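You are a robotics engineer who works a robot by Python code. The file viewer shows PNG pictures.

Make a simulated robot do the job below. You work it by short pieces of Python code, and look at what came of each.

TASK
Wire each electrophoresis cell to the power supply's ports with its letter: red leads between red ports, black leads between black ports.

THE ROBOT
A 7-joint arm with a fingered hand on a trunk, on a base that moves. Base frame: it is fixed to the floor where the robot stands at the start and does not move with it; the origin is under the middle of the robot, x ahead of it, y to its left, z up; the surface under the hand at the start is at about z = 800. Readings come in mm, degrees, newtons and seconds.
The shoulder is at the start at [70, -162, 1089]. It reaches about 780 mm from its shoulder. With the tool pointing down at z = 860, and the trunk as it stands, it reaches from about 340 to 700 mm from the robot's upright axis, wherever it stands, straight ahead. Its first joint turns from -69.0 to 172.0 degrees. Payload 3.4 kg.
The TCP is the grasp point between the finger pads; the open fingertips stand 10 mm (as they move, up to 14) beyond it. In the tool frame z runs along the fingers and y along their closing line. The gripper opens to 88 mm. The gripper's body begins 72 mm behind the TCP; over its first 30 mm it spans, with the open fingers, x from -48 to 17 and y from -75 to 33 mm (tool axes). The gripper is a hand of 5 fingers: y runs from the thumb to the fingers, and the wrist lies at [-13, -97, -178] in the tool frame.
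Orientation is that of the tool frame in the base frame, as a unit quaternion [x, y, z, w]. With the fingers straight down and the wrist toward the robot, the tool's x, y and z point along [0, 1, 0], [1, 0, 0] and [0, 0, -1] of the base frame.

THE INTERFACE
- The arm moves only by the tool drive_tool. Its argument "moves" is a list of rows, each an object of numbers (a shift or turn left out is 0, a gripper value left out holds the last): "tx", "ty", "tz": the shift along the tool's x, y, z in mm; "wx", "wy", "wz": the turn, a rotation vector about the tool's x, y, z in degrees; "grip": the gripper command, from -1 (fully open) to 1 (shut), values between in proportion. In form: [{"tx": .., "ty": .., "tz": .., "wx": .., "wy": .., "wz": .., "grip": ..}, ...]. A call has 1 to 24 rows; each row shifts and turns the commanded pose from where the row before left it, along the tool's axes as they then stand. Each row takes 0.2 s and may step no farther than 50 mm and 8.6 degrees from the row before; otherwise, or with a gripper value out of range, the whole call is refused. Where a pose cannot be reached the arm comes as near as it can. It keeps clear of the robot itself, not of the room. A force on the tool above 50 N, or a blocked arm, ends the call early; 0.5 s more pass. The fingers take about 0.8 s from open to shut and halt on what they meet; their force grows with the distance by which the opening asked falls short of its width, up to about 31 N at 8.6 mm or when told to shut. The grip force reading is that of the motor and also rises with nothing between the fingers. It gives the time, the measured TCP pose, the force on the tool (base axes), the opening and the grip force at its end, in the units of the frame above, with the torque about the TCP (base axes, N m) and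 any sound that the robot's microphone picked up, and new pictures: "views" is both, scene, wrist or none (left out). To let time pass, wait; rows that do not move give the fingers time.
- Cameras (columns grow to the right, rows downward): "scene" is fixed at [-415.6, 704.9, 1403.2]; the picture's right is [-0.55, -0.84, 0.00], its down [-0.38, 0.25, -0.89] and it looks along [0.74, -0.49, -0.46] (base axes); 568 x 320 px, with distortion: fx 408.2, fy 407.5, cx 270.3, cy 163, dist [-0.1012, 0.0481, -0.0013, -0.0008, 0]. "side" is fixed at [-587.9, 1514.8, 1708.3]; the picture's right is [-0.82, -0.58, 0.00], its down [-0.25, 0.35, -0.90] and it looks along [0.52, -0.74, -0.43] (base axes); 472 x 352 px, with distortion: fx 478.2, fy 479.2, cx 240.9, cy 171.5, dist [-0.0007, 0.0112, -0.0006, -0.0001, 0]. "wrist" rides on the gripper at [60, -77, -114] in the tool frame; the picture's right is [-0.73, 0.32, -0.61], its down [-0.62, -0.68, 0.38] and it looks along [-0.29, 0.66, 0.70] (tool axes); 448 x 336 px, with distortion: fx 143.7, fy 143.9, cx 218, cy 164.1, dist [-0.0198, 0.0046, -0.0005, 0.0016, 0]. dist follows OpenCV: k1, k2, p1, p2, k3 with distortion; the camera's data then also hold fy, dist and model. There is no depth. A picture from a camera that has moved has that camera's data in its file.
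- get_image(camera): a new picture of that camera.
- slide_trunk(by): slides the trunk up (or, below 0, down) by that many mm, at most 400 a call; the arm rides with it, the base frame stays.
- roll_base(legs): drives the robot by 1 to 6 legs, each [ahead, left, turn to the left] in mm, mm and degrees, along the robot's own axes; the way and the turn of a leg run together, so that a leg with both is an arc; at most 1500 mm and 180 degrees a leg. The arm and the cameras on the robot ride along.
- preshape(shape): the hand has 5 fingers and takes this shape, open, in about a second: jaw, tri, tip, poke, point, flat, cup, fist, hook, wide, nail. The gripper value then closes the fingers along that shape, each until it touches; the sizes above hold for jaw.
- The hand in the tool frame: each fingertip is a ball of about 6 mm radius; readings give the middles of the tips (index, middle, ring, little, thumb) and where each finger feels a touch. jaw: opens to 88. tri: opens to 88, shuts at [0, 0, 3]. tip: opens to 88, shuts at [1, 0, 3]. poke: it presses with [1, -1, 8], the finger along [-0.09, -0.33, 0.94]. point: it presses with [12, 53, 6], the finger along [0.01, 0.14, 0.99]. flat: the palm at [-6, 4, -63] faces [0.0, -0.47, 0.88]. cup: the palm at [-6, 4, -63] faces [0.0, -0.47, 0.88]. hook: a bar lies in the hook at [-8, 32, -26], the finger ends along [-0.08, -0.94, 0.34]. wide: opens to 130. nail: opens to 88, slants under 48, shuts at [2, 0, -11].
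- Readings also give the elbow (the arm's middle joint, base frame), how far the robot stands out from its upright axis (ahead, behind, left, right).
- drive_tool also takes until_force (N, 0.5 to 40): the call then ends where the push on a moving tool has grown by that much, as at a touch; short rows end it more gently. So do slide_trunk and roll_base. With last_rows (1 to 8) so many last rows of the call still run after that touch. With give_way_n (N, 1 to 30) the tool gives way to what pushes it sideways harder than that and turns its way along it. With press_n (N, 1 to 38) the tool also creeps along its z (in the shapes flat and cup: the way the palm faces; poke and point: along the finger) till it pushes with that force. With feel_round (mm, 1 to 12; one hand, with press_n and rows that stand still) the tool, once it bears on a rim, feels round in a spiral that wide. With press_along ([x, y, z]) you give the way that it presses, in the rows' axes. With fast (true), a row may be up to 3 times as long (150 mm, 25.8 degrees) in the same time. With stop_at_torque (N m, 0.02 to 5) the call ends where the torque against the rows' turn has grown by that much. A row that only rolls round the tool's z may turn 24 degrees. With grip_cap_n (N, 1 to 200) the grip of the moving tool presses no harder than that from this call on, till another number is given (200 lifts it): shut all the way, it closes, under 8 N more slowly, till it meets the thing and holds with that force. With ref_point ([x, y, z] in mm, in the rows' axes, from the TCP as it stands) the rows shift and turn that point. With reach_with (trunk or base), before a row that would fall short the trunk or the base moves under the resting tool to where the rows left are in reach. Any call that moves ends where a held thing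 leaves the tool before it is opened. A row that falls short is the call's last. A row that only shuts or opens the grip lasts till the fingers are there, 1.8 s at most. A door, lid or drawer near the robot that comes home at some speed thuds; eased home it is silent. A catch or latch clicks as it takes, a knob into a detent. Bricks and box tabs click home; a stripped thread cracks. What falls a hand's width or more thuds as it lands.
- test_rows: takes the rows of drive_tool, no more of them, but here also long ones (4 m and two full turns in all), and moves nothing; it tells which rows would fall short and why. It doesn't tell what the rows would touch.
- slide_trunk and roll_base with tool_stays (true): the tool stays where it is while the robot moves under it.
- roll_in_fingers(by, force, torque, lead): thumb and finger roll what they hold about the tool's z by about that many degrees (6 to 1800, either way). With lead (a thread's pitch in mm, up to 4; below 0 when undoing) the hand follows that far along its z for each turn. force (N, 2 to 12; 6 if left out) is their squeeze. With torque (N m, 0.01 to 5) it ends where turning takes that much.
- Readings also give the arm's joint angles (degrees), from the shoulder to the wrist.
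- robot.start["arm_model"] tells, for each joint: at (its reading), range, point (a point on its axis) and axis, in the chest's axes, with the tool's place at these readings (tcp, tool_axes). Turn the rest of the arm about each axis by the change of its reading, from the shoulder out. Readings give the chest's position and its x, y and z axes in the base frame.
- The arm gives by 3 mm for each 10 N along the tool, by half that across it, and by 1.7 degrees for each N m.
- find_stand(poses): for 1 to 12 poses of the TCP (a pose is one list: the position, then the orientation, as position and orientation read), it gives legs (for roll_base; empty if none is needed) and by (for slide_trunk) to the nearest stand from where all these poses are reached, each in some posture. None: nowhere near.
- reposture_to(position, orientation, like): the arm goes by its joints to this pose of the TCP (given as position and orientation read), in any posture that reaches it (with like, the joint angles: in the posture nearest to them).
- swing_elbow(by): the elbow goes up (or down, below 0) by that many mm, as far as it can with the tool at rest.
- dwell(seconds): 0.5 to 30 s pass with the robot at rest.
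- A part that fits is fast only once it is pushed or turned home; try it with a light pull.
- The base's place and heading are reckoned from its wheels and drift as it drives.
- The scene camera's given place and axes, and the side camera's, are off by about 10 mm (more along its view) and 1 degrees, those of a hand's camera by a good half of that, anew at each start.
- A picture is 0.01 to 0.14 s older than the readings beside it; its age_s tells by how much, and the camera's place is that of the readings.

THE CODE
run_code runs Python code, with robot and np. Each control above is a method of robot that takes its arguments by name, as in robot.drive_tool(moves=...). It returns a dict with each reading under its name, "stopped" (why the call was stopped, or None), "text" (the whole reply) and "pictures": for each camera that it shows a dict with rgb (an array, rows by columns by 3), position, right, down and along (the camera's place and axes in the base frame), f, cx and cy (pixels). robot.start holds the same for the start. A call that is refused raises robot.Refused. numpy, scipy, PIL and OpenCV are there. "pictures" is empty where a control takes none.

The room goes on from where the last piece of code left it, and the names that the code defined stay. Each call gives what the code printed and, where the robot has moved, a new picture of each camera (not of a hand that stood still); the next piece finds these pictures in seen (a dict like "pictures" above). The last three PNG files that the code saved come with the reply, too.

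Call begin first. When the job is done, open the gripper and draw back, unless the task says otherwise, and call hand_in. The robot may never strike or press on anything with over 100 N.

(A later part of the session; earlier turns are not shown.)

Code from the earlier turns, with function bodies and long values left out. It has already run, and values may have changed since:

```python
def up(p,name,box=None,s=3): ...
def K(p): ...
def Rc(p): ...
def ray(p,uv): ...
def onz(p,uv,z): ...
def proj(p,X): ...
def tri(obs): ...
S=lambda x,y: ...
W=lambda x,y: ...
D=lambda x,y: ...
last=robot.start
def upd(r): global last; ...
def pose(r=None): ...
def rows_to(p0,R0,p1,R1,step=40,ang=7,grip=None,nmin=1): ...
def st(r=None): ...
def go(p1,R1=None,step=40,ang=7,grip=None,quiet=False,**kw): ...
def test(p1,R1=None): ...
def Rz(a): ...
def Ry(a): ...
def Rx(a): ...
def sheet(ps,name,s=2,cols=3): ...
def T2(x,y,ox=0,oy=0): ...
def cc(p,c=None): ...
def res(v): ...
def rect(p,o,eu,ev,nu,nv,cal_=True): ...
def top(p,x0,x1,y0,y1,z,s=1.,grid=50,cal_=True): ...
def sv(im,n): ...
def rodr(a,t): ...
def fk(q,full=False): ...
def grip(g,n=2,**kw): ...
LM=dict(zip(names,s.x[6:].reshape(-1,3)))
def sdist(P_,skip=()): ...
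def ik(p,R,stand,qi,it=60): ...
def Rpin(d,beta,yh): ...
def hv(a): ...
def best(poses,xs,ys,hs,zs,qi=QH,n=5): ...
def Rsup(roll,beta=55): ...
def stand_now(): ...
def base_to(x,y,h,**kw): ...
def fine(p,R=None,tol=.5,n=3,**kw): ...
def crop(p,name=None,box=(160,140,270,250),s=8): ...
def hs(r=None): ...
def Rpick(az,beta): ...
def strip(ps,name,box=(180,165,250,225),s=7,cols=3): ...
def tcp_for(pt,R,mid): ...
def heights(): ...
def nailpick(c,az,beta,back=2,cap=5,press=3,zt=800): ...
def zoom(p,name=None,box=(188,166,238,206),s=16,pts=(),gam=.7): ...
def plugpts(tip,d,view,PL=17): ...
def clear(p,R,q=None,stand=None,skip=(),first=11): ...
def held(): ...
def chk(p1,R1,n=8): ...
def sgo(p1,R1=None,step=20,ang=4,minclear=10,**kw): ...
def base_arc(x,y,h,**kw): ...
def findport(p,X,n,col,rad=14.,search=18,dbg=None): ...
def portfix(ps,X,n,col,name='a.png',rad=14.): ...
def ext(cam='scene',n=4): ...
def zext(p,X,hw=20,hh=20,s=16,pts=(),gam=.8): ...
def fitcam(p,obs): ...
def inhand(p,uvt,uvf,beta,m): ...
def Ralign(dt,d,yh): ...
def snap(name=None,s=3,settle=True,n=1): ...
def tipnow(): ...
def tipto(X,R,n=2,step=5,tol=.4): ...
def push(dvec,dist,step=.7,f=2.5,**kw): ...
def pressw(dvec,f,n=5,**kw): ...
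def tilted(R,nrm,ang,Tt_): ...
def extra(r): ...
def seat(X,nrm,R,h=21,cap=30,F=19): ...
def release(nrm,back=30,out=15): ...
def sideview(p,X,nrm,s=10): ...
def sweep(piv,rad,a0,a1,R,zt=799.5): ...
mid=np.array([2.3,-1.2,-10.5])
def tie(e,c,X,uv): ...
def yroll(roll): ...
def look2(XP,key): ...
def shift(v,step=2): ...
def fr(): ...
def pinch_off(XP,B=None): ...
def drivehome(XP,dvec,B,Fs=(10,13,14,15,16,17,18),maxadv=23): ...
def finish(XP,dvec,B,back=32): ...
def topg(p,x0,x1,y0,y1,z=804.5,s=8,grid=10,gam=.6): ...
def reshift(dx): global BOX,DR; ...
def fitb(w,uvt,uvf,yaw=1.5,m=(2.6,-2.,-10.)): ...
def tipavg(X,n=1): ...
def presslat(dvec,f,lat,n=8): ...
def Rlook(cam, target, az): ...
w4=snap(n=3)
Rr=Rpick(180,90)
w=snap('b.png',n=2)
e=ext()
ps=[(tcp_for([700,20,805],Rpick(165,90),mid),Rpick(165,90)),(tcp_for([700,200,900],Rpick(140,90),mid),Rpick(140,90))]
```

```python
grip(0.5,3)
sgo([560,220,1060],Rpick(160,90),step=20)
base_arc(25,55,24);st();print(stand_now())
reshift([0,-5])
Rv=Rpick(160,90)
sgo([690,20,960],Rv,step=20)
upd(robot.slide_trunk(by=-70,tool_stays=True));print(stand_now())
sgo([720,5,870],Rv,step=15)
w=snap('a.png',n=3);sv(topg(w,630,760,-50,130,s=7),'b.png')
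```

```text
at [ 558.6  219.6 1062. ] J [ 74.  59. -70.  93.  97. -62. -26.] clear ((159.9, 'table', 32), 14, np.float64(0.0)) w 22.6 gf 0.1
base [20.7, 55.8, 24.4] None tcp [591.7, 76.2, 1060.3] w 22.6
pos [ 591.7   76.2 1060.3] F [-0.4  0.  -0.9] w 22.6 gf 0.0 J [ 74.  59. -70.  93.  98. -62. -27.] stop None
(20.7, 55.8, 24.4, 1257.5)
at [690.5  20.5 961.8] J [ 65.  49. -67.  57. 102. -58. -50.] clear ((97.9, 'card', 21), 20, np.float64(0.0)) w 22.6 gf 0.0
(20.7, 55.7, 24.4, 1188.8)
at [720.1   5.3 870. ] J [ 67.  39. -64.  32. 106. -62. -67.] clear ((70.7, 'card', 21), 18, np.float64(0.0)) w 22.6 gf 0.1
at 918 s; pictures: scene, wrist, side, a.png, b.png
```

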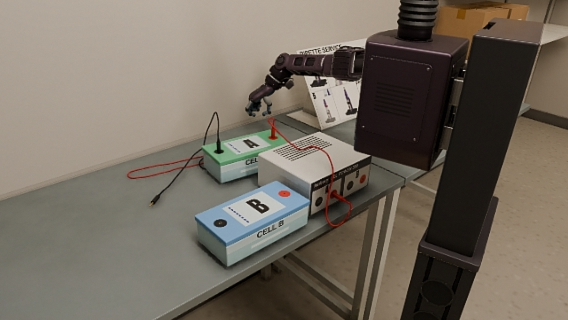

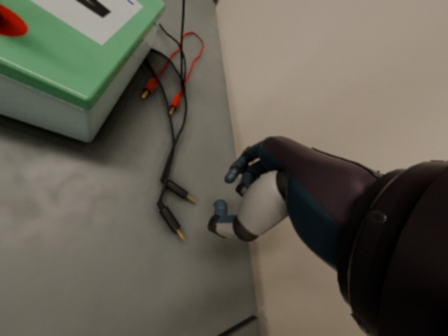

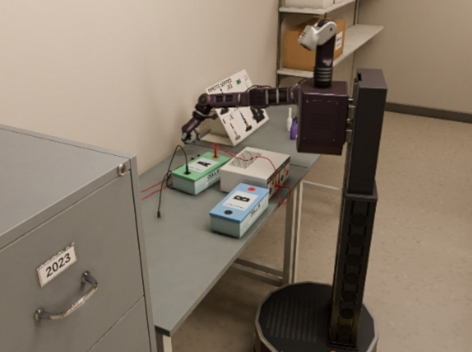

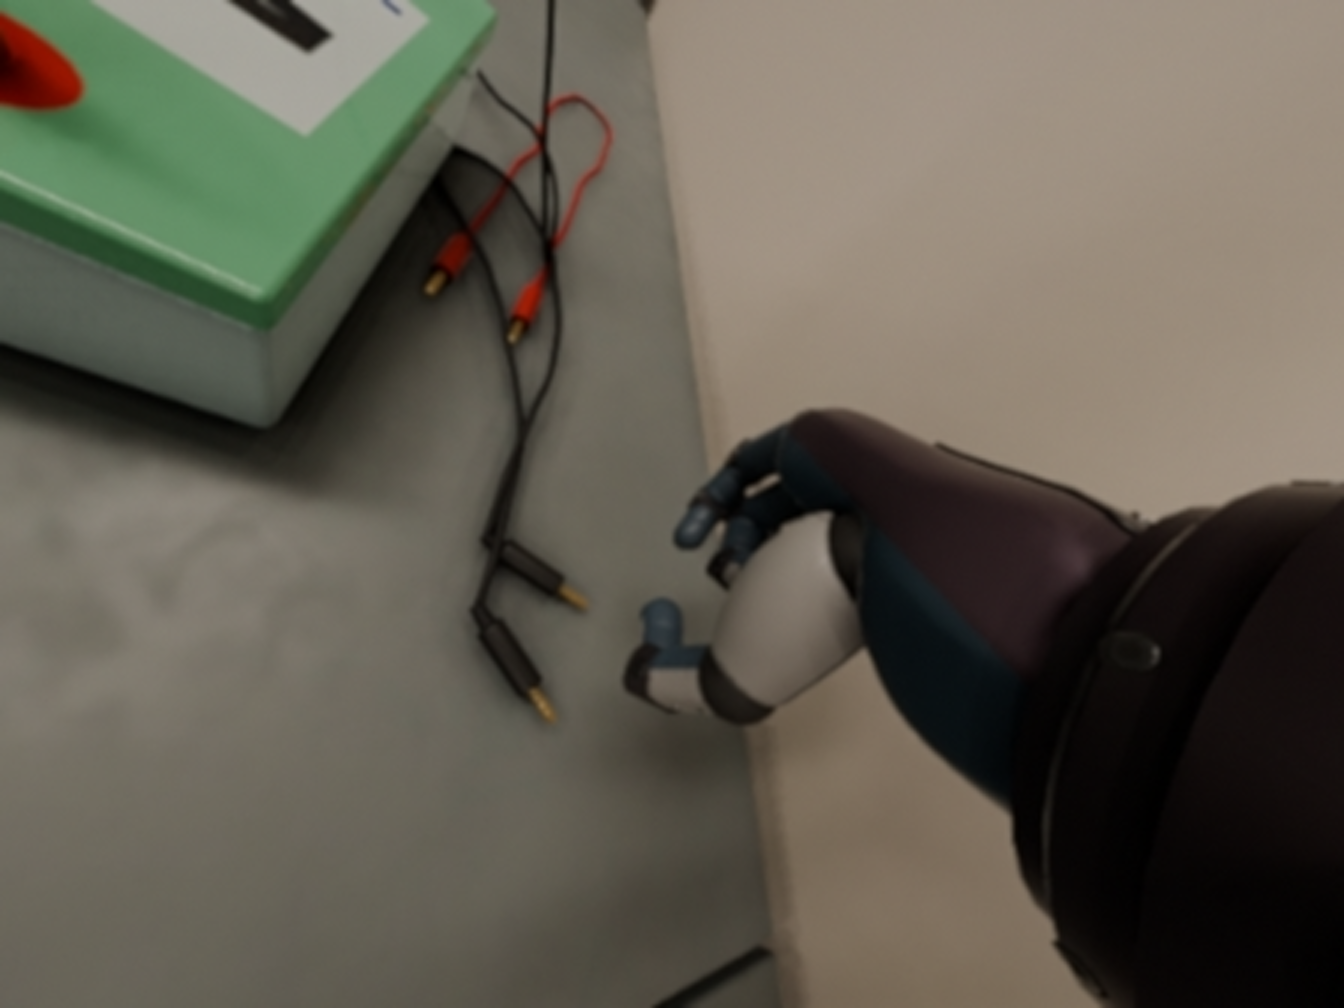

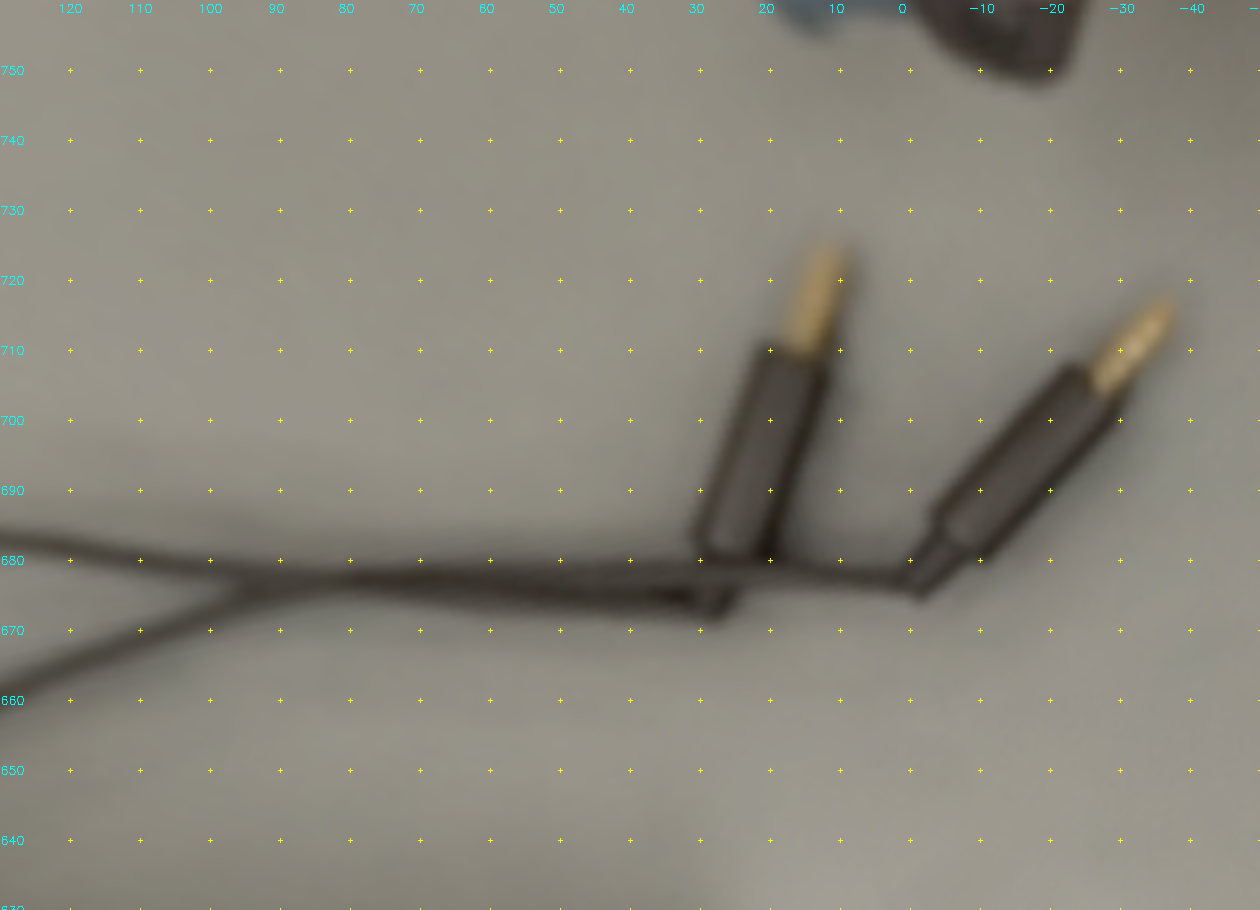

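```python
Rk2=Rpick(138.5,90)
print(test(tcp_for([694,-16.2,797],Rk2,mid),Rk2)[:200])
upd(robot.slide_trunk(by=-40,tool_stays=True));print(stand_now())
sgo([712,-25,845],Rk2,step=10)
w=snap(n=2);sv(topg(w,650,740,-60,50,s=9),'b.png')
print(test(tcp_for([694,-16.2,797],Rk2,mid),Rk2)[:200],chk(tcp_for([694,-16.2,825],Rk2,mid),Rk2))
```

```text
every row is in reach
fingertips at the last pose, as now bent (base frame): [[707.0, -3.0, 796.0], [700.0, -24.0, 825.0], [708.0, -35.0, 831.0], [715.0, -42.0, 836.0], [683.0, -29.0, 796.0]]
(20.7, 55.7, 24.4, 1147.2)
at [710.7 -24.9 843. ] J [ 64.  55. -70.  61.  94. -47. -28.] clear ((50.5, 'card', 21), 19, np.float64(0.0)) w 22.6 gf 0.0
every row is in reach
fingertips at the last pose, as now bent (base frame): [[708.0, -3.0, 798.0], [701.0, -24.0, 827.0], [709.0, -35.0, 833.0], [715.0, -42.0, 838.0], [684.0, -29.0, 799.0]] ((51.4, 'card', 21), 35, np.float64(0.0))
at 922 s; pictures: scene, wrist, side, b.png
```

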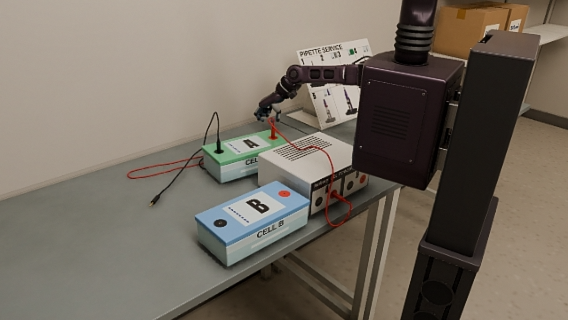

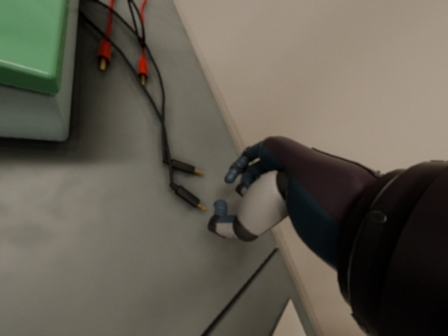

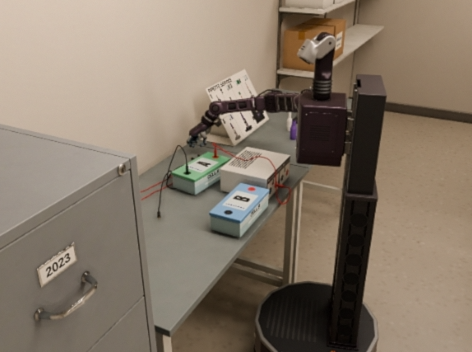

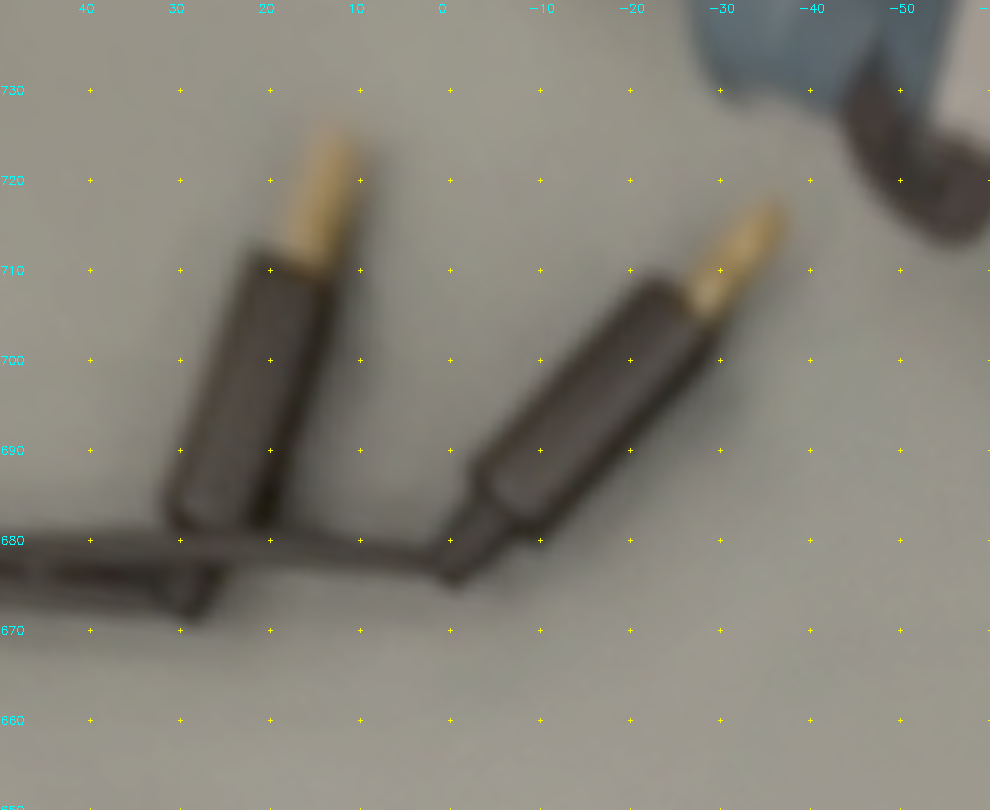

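```python
nailpick((694.5,-15.7),138,90,back=-1,zt=799)
grip(1,3,grip_cap_n=16);hs()
shift([0,0,20],4);hs()
shift([-10,15,35],6);hs()
w=snap('a.png',n=2)
```

```text
approach err [ 1.3 -0.2 -0.1]
pos [696.4 -12.5 795.1] F [-0.3 -1.3  1.8] w 22.6 gf 0.2 J [ 60.  53. -73.  62.  93. -40. -25.] stop stopped in row 15: the force on the tool changed by as much as was asked; the commanded pose now lies on the row's line, as far along as the tool got
   err 9.2 mm 0.2 deg
  w 22.8 gf 0.0 tips [[1.9, 16.2, -9.9], [-7.1, -3.4, -40.0], [2.0, -18.5, -12.3]] touch [[5.2, 14.4, -4.0], None, None, None, None] F [-0.25, 0.57, 2.7] pos [696.2, -12.7, 795.2] 
[805.1, 835.2, 841.0, 846.5, 807.5]
  w 9.9 gf 4.8 tips [[3.4, 7.7, -12.0], [-7.3, -1.7, -48.3], [2.1, -13.1, -12.5]] touch [[4.6, 7.5, -9.9], None, None, None, [2.8, -7.7, -12.6]] F [0.61, 0.07, 2.54] pos [697.0, -14.7, 793.9] 
[805.9, 842.2, 846.9, 851.7, 806.4]
  w 9.9 gf 5.4 tips [[3.4, 7.7, -12.0], [-7.3, -1.7, -48.3], [2.1, -13.1, -12.5]] touch [[3.9, 7.2, -10.4], None, None, None, [2.1, -8.0, -11.8]] F [0.48, 0.27, 2.5] pos [697.0, -14.6, 793.9] 
  w 7.4 gf 15.8 tips [[4.3, 6.9, -11.7], [-6.8, -1.8, -48.8], [1.6, -10.4, -13.8]] touch [[4.1, 5.3, -10.9], None, None, None, [1.5, -7.4, -12.7]] F [0.5, 0.08, 2.76] pos [697.4, -14.8, 794.0] 
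  w 6.0 gf 15.9 tips [[3.5, 7.0, -10.4], [-6.8, -1.8, -48.8], [0.9, -10.8, -11.9]] touch [[4.3, 3.9, -12.4], None, None, None, [1.1, -7.2, -12.1]] F [1.1, -0.5, -0.6] pos [695.6, -15.2, 814.3] 
  w 6.2 gf 15.9 tips [[3.5, 7.0, -10.4], [-6.8, -1.8, -48.8], [3.7, -11.7, -12.4]] touch [[3.9, 4.9, -11.6], None, None, None, [3.9, -7.8, -11.9]] F [0.4, -0.7, 0.7] pos [685.1, -0.4, 848.7]
at 935 s; pictures: scene, wrist, side, a.png
```

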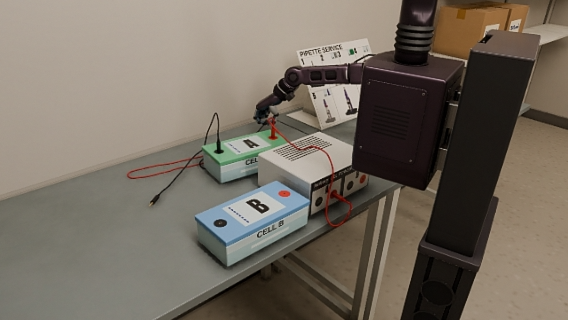

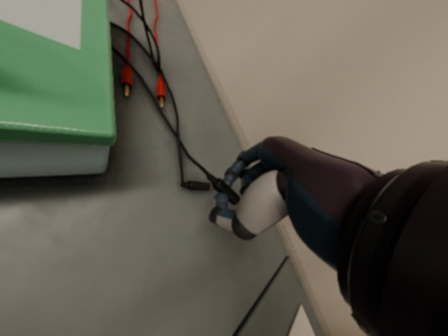

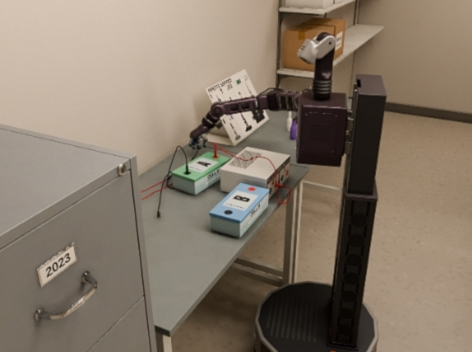

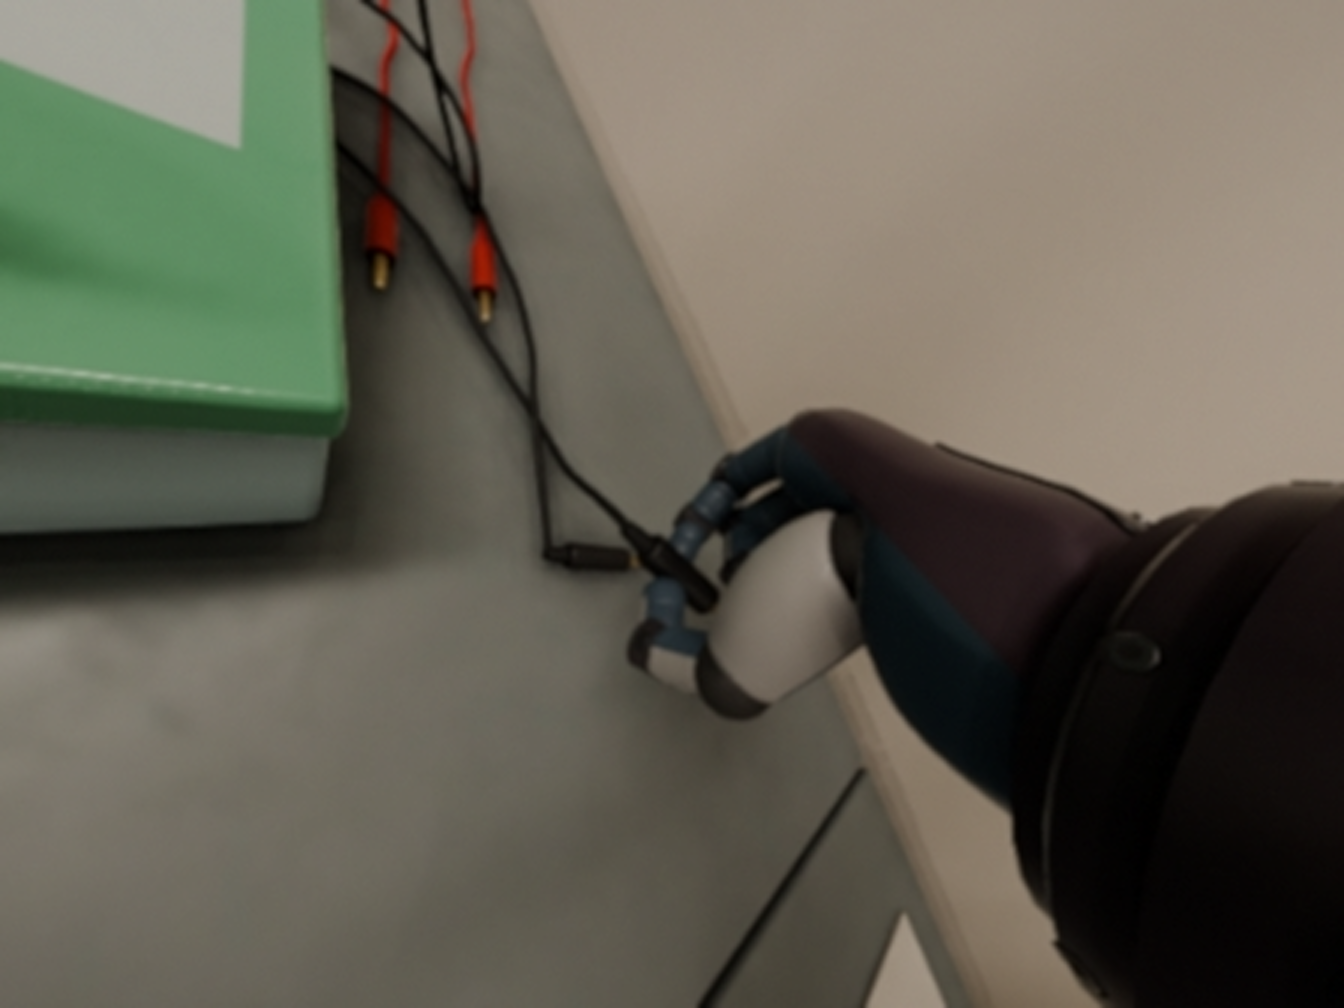

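```python
Rl=Rpick(115,90)
sgo(tcp_for([640,-22,845],Rl,mid),Rl,step=10)
sgo(tcp_for([640,-25,820],Rl,mid),Rl,step=8,minclear=3);hs()
r=push([0,0,-1],22,1,2);hs();print(r['stopped'],heights())
grip(0.5,4);hs()
shift([0,0,40],5)
Rk1=Rpick(163,90)
sgo([715,10,850],Rk1,step=12)
w=snap('a.png',n=2);sv(topg(w,620,740,-60,70,s=8),'b.png')
```

```text
at [643.7 -21.7 835.3] J [ 60.  66. -77.  95.  54. -45.  40.] clear ((69.0, 'cellA', 17), 37, np.float64(0.0)) w 6.2 gf 16.4
at [640.4 -25.6 807.2] J [ 57.  66. -78.  93.  50. -42.  41.] clear ((49.2, 'cellA', 17), 37, np.float64(0.0)) w 6.2 gf 15.7
  w 6.2 gf 15.7 tips [[3.2, 6.8, -10.9], [-6.8, -1.8, -48.8], [2.8, -10.9, -11.9]] touch [[2.7, 4.0, -11.7], None, None, None, [3.7, -8.4, -11.9]] F [-0.4, 0.4, 0.5] pos [640.4, -25.6, 807.2] 
  w 6.8 gf 15.3 tips [[2.1, 6.6, -12.0], [-6.8, -1.8, -48.8], [0.5, -11.5, -12.3]] touch [[3.5, 4.2, -12.2], None, None, None, [1.8, -7.7, -12.5]] F [0.2, 1.0, 1.7] pos [642.5, -25.8, 793.9] 
stopped in row 16: the force on the tool changed by as much as was asked; the commanded pose now lies on the row's line, as far along as the tool got [805.9, 842.7, 848.5, 852.5, 806.1]
  w 23.0 gf 0.1 tips [[2.1, 17.5, -11.7], [-6.3, -4.1, -39.5], [2.3, -18.6, -11.7]] touch [[5.4, 14.5, -3.8], None, None, None, None] F [-0.12, -0.01, 1.63] pos [641.4, -26.4, 794.8] 
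at [714.3   8.2 847.9] J [ 68.  42. -66.  38. 106. -64. -65.] clear ((62.8, 'card', 21), 17, np.float64(0.0)) w 22.4 gf 0.1
at 950 s; pictures: scene, wrist, side, a.png, b.png
```

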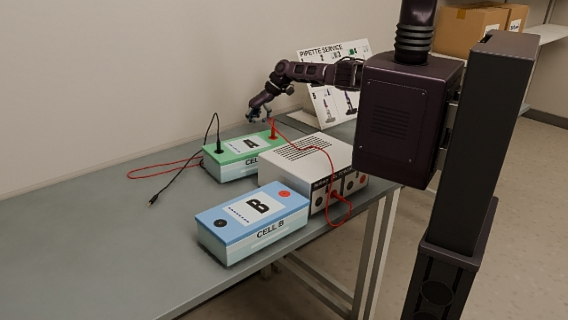

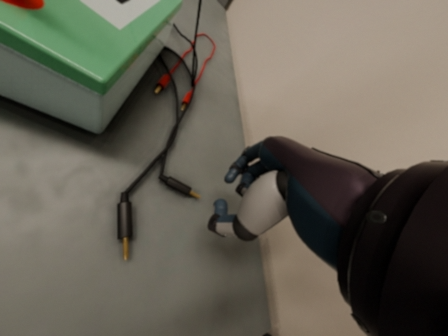

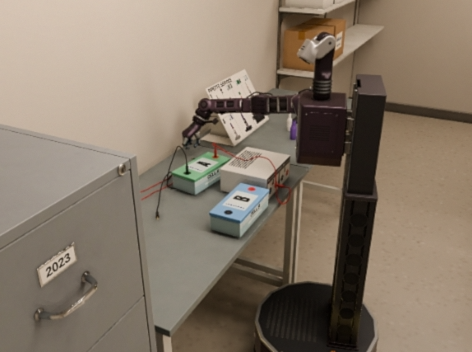

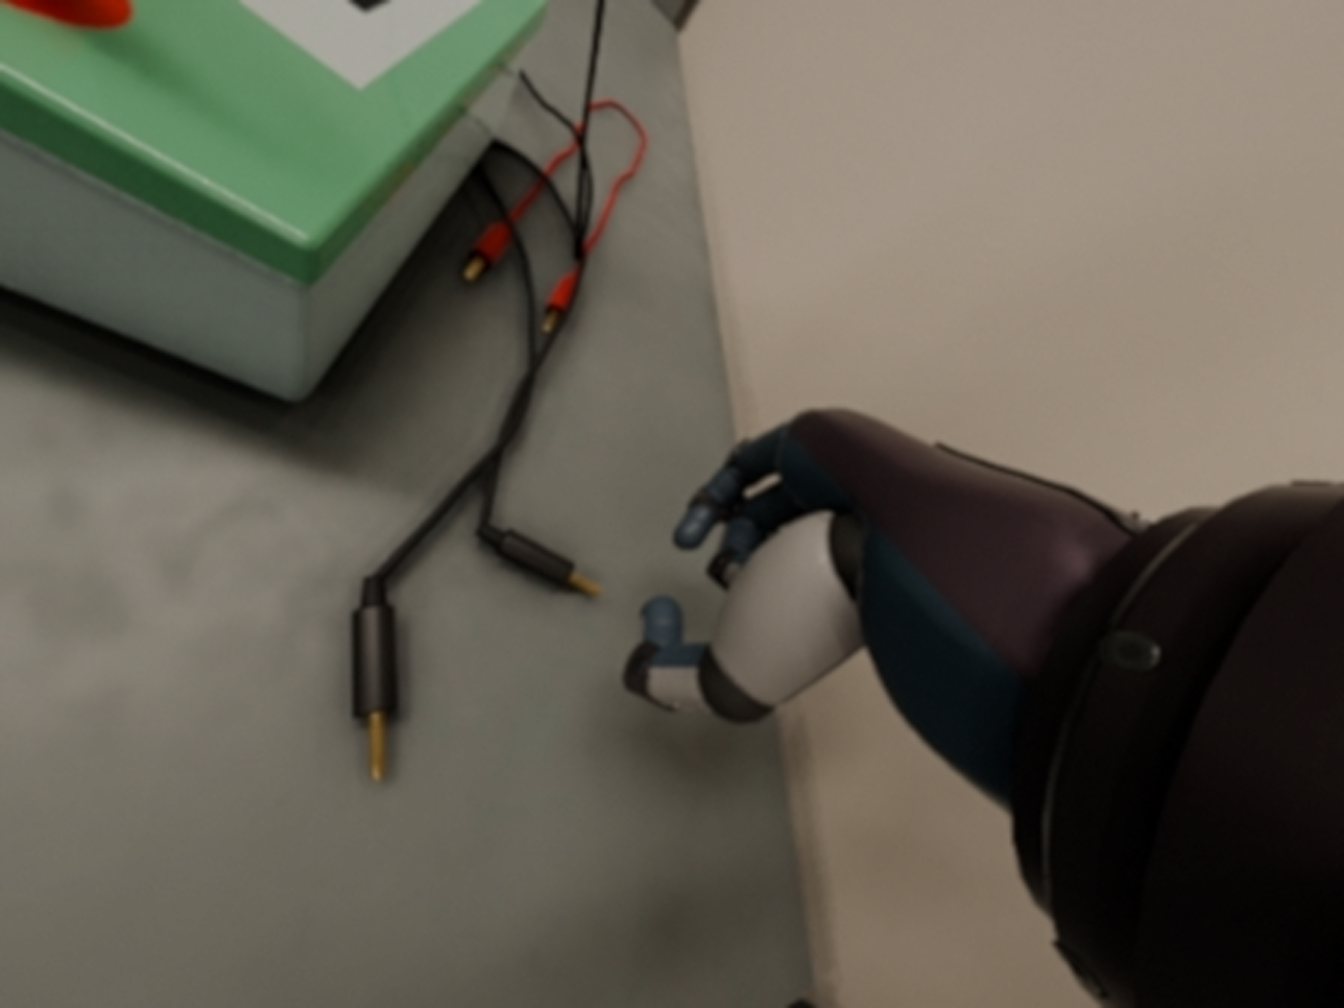

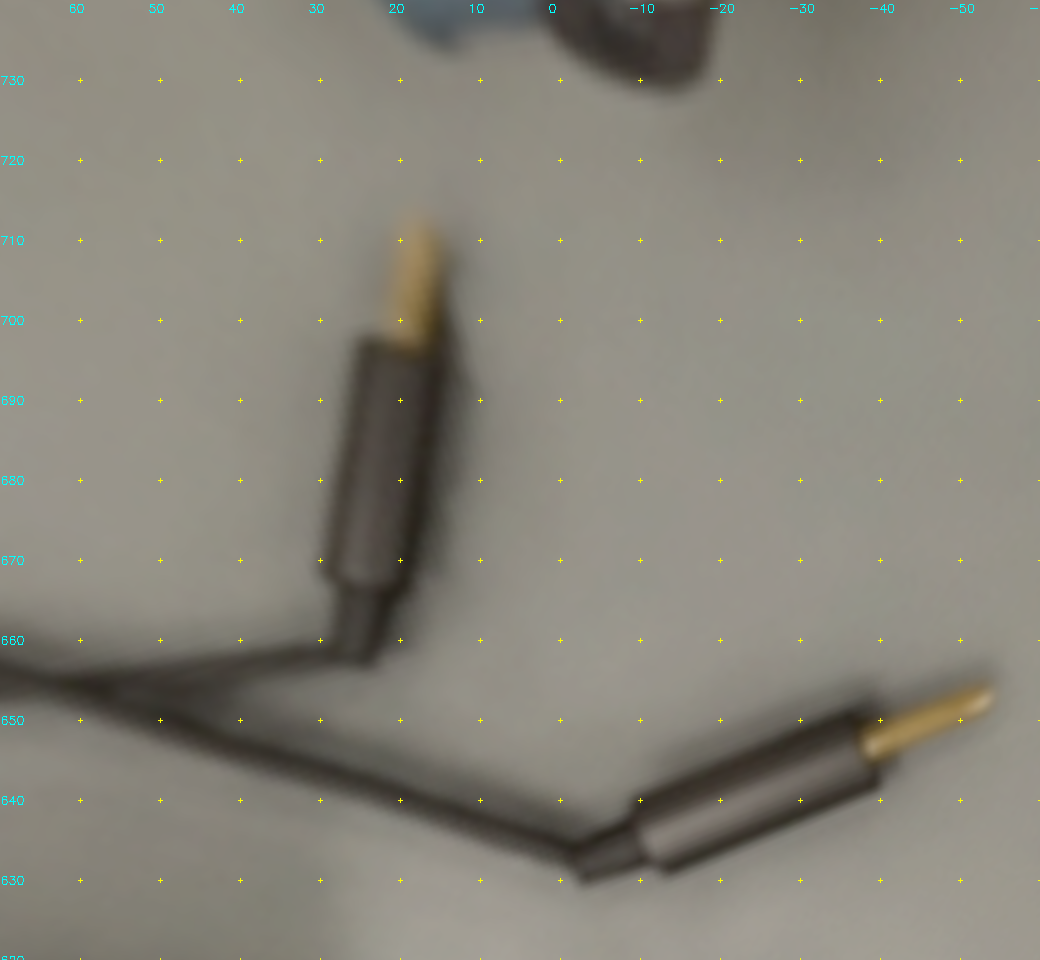

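```python
nailpick((681.8,21.5),172,90,back=-1,zt=799)
grip(1,3,grip_cap_n=16);hs()
shift([0,0,20],4);hs()
sgo([715,35,860],Rpick(160,90),step=8);hs()
w=snap('a.png',n=2)
```

```text
approach err [ 0.  -0.5 -0.6]
pos [682.5  21.8 794.8] F [-0.7 -0.5  1.3] w 21.7 gf 0.1 J [ 62.  41. -66.  40. 110. -62. -74.] stop stopped in row 15: the force on the tool changed by as much as was asked; the commanded pose now lies on the row's line, as far along as the tool got
   err 8.4 mm 0.3 deg
  w 21.4 gf 0.1 tips [[1.9, 16.8, -10.5], [-6.3, -4.1, -39.5], [2.3, -16.6, -12.2]] touch [[5.3, 14.9, -3.3], None, None, None, None] F [-0.27, -0.68, 3.07] pos [682.3, 22.2, 795.1] 
[805.7, 834.6, 840.7, 846.3, 807.2]
  w 7.8 gf 4.9 tips [[2.6, 8.5, -11.6], [-7.1, -1.8, -48.0], [2.2, -11.7, -12.0]] touch [[3.7, 5.4, -8.9], None, None, None, [2.0, -8.0, -12.4]] F [-0.02, 0.4, 2.51] pos [682.1, 22.2, 794.4] 
[806.0, 842.4, 846.9, 852.5, 806.4]
  w 7.8 gf 5.2 tips [[2.6, 8.5, -11.6], [-7.1, -1.8, -48.0], [2.2, -11.7, -12.0]] touch [[4.0, 6.7, -9.3], None, None, None, [2.7, -7.9, -12.2]] F [-0.85, -0.09, 2.57] pos [682.1, 22.3, 794.4] 
  w 6.4 gf 16.0 tips [[4.1, 7.0, -11.1], [-6.9, -2.3, -49.2], [1.7, -11.0, -11.4]] touch [[3.7, 4.7, -9.6], None, None, None, [3.3, -7.2, -12.1]] F [0.29, 0.19, 2.59] pos [683.4, 22.6, 795.0] 
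  w 5.5 gf 15.5 tips [[3.3, 7.9, -10.2], [-7.1, -0.5, -48.9], [3.5, -11.2, -12.4]] touch [[3.4, 5.0, -9.6], None, None, None, [3.6, -7.2, -11.4]] F [0.3, 0.5, 0.3] pos [682.4, 21.5, 814.4] 
at [715.6  34.8 858.6] J [ 69.  42. -68.  43. 103. -61. -56.] clear ((80.8, 'card', 21), 18, np.float64(0.0)) w 6.0 gf 15.6
  w 6.0 gf 15.6 tips [[2.8, 7.6, -10.4], [-7.1, -0.5, -48.9], [2.3, -10.2, -12.4]] touch [[3.2, 4.6, -10.2], None, None, None, [3.6, -7.1, -12.7]] F [0.0, -0.6, 0.1] pos [715.6, 34.8, 858.6]
at 965 s; pictures: scene, wrist, side, a.png
```

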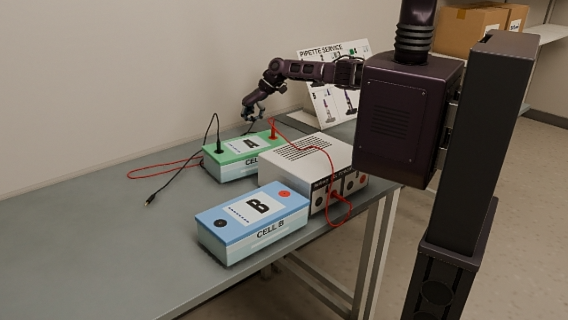

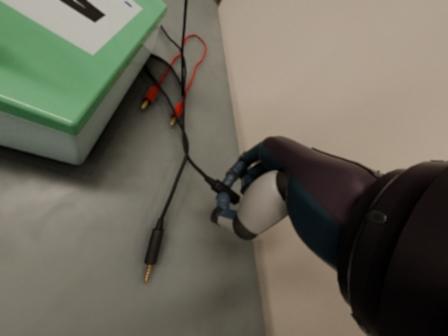

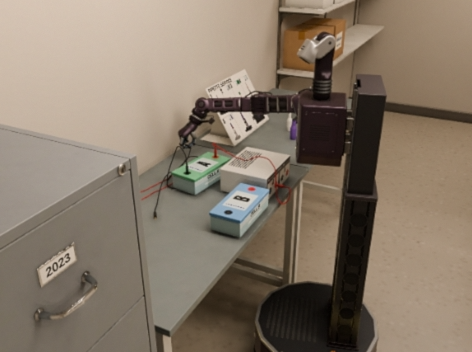

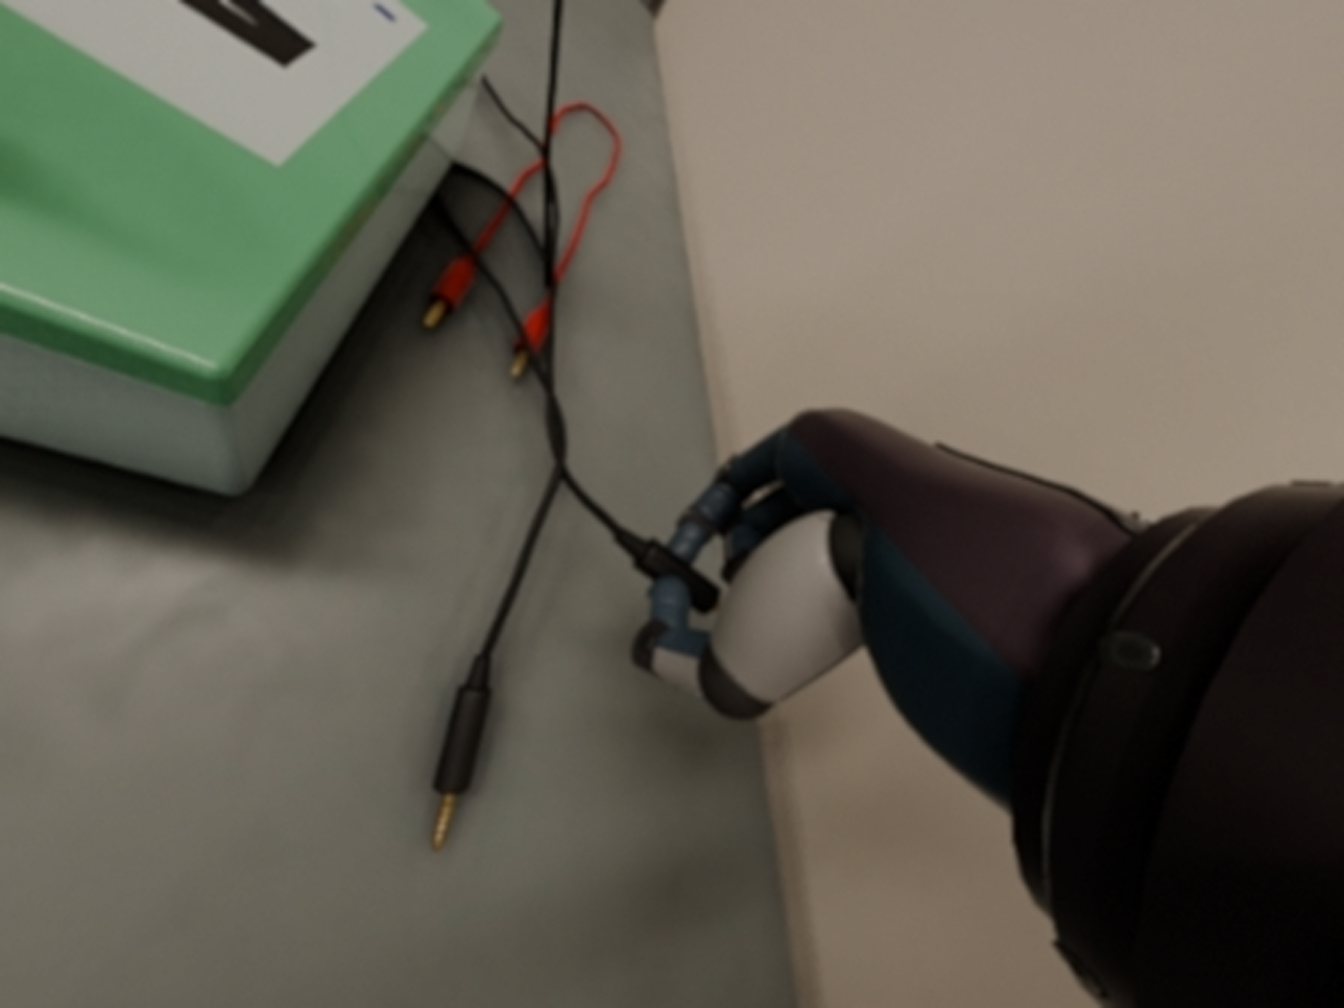

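```python
Rl=Rpick(115,90)
sgo(tcp_for([697,18,840],Rl,mid),Rl,step=8)
sgo(tcp_for([694,14,820],Rl,mid),Rl,step=8,minclear=3);hs()
r=push([0,0,-1],22,1,2);hs();print(r['stopped'],heights())
grip(0.5,4);hs()
shift([0,0,40],5)
sgo([690,-45,850],Rpick(110,90),step=12)
w=snap('a.png',n=2);sv(topg(w,620,740,-70,110,s=7),'b.png')
```

```text
pos [698.9  16.  833.2] F [-0.1  0.1  0.1] w 6.3 gf 15.7 J [ 67.  54. -80.  77.  60. -44.  31.] stop None
   err 3.7 mm 0.5 deg
at [698.9  16.  833.2] J [ 67.  54. -80.  77.  60. -44.  31.] clear ((54.8, 'cellA', 17), 24, np.float64(0.0)) w 6.3 gf 15.7
pos [696.6  14.6 807. ] F [-0.2 -0.4  0.5] w 6.3 gf 16.2 J [ 64.  53. -80.  75.  58. -41.  32.] stop None
   err 3.4 mm 0.3 deg
at [696.6  14.6 807. ] J [ 64.  53. -80.  75.  58. -41.  32.] clear ((35.5, 'cellA', 17), 38, np.float64(0.0)) w 6.3 gf 16.2
  w 6.3 gf 16.2 tips [[3.5, 7.1, -11.1], [-7.1, -0.5, -48.9], [2.3, -10.2, -12.4]] touch [[3.7, 4.4, -11.1], None, None, None, [2.2, -7.1, -11.8]] F [-0.2, -0.4, 0.5] pos [696.6, 14.6, 807.0] 
  w 6.3 gf 16.1 tips [[3.5, 7.1, -11.1], [-7.1, -0.5, -48.9], [2.3, -10.2, -12.4]] touch [[3.0, 3.9, -10.9], None, None, None, [2.2, -7.3, -12.5]] F [-0.2, 0.6, 0.1] pos [695.1, 13.9, 802.6] 
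stopped in row 8: the force on the tool changed by as much as was asked; the commanded pose now lies on the row's line, as far along as the tool got [813.7, 851.5, 858.2, 861.9, 815.0]
  w 24.5 gf 0.1 tips [[2.3, 16.7, -9.9], [-6.6, -2.9, -40.1], [1.1, -19.5, -12.1]] touch None F [-0.07, -0.04, 0.33] pos [694.9, 13.2, 802.2] 
at [690.7 -45.8 850. ] J [ 65.  63. -77.  82.  61. -46.  32.] clear ((68.6, 'cellA', 17), 36, np.float64(0.0)) w 22.8 gf 0.1
at 977 s; pictures: scene, wrist, side, a.png, b.png
```

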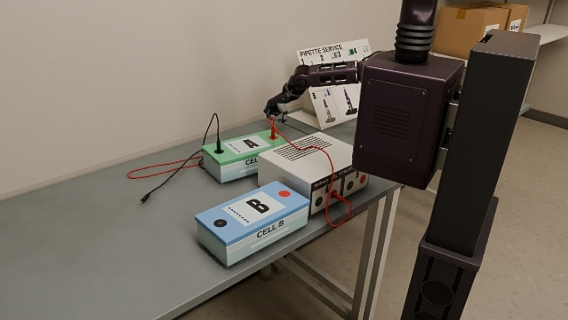

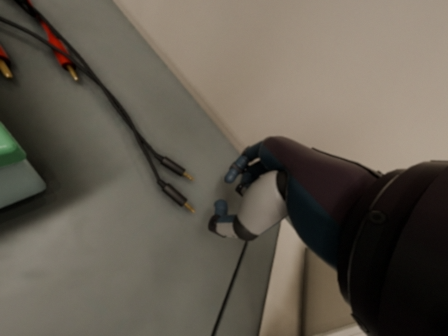

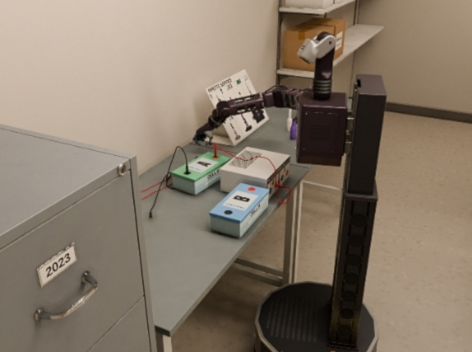

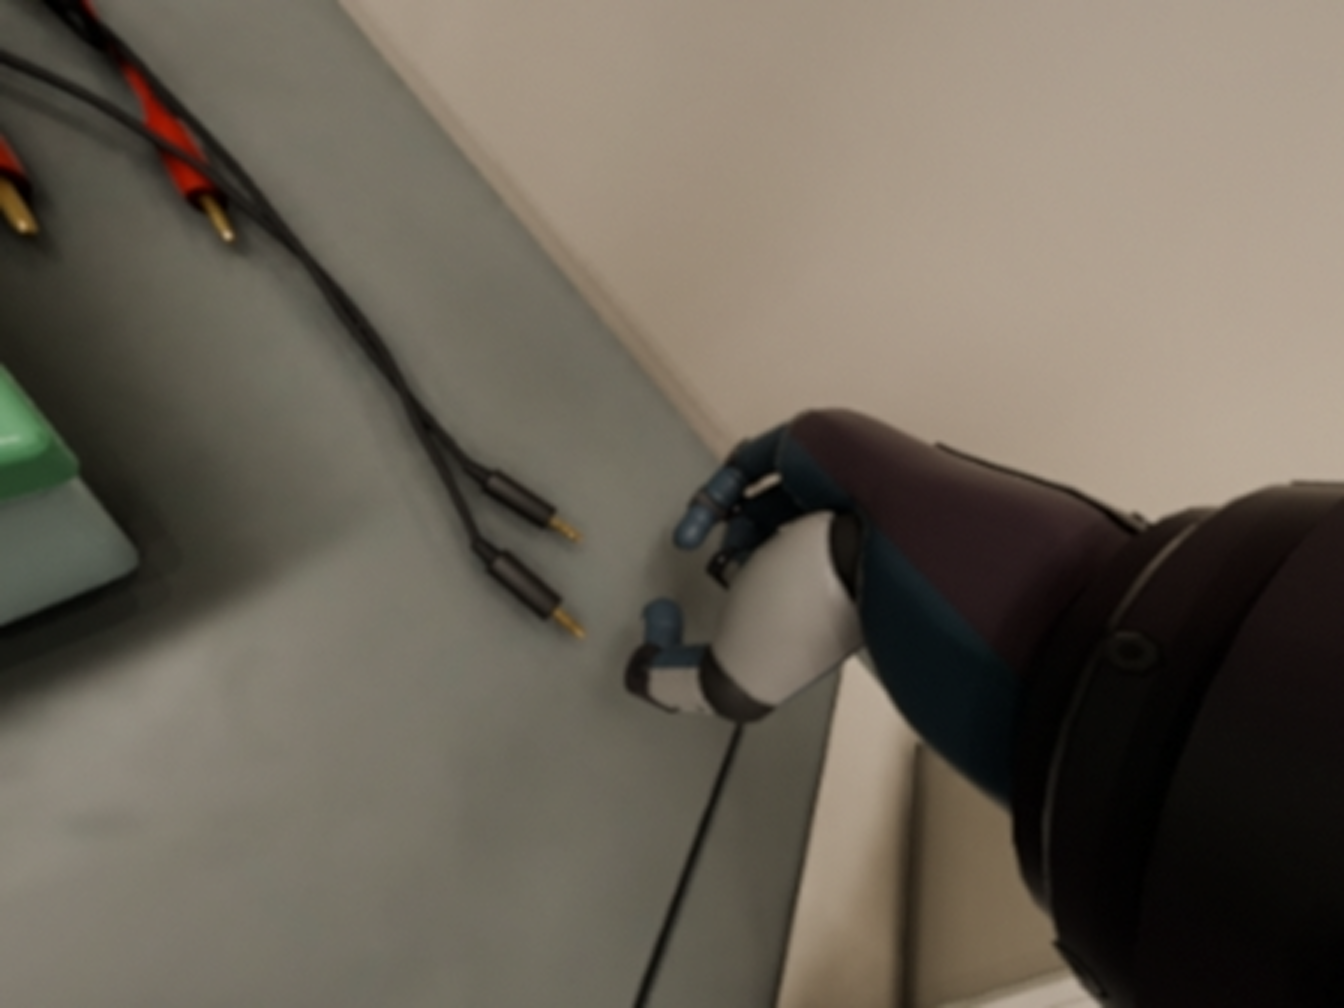

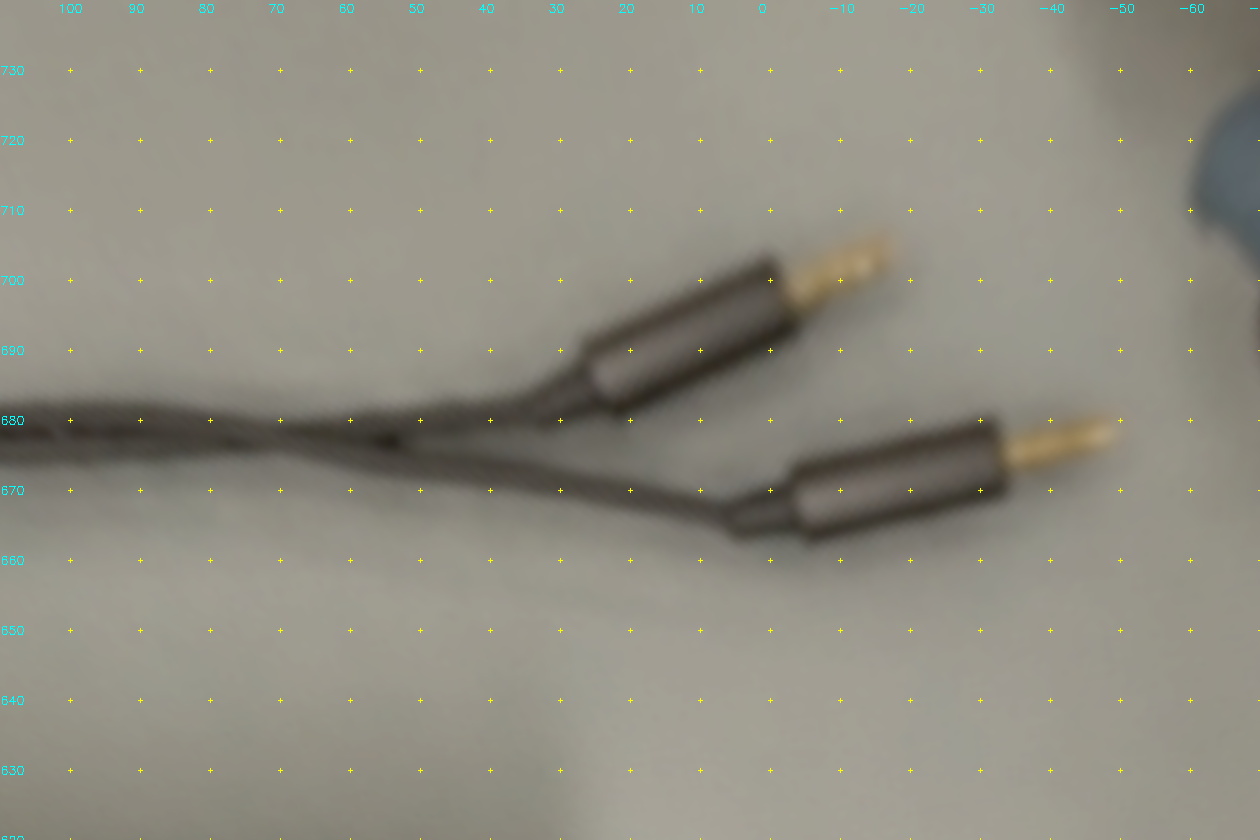

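```python
def laydown(xy,R,z0=822):
    sgo(tcp_for([xy[0],xy[1],z0],R,mid),R,step=8,minclear=3)
    for k in range(3):
        r=push([0,0,-1],24,1,2)
        if min(heights()[0],heights()[4])<810: break
    hs();print(heights())
    grip(0.5,4);shift([0,0,40],5)
nailpick((671.7,-18.7),103,90,back=-1,zt=799)
grip(1,3,grip_cap_n=16);hs()
shift([0,0,20],4)
sgo(tcp_for([700,0,855],Rpick(115,90),mid),Rpick(115,90),step=8)
Rl=Rpick(135,90)
sgo(tcp_for([742,25,840],Rl,mid),Rl,step=8)
w=snap('b.png',n=2)
```

```text
approach err [1.4 0.4 0. ]
pos [672.6 -19.8 795.9] F [ 0.4 -0.3  1.2] w 22.8 gf 0.1 J [ 58.  58. -77.  84.  44. -47.  53.] stop stopped in row 15: the force on the tool changed by as much as was asked; the commanded pose now lies on the row's line, as far along as the tool got
   err 9.4 mm 0.5 deg
  w 21.9 gf 0.1 tips [[2.0, 17.2, -11.1], [-6.6, -2.9, -40.1], [0.9, -18.2, -12.4]] touch [[1.9, 29.8, -9.1], None, None, None, None] F [-0.25, -0.69, 2.41] pos [673.1, -19.8, 796.9] 
[808.1, 836.9, 844.3, 849.3, 809.2]
  w 7.0 gf 4.4 tips [[3.6, 7.0, -10.9], [-7.1, -2.8, -46.4], [2.6, -13.9, -11.9]] touch [[4.2, 4.9, -9.2], None, None, None, [2.2, -9.6, -11.0]] F [0.23, -0.07, 2.16] pos [674.5, -20.2, 793.7] 
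[804.7, 840.0, 846.7, 851.2, 805.5]
  w 7.0 gf 5.1 tips [[3.6, 7.0, -10.9], [-7.1, -2.8, -46.4], [2.6, -13.9, -11.9]] touch [[3.9, 5.6, -9.1], None, None, None, [2.1, -9.4, -10.9]] F [0.4, -0.68, 2.67] pos [674.5, -20.2, 793.7] 
  w 6.0 gf 16.0 tips [[2.3, 6.1, -10.7], [-7.5, -2.3, -49.0], [1.7, -12.9, -12.0]] touch [[1.8, 3.7, -9.7], None, None, None, [1.6, -8.6, -11.8]] F [0.23, -0.11, 3.0] pos [674.4, -19.7, 793.6] 
at [701.3  -2.4 845.6] J [ 65.  56. -76.  77.  62. -46.  27.] clear ((44.6, 'cellA', 17), 34, np.float64(0.0)) w 5.3 gf 15.8
at [743.2  25.1 828.8] J [ 66.  42. -70.  45.  90. -46. -26.] clear ((65.7, 'wall', 14), 35, np.float64(0.0)) w 5.3 gf 15.4
at 994 s; pictures: scene, wrist, side, b.png
```

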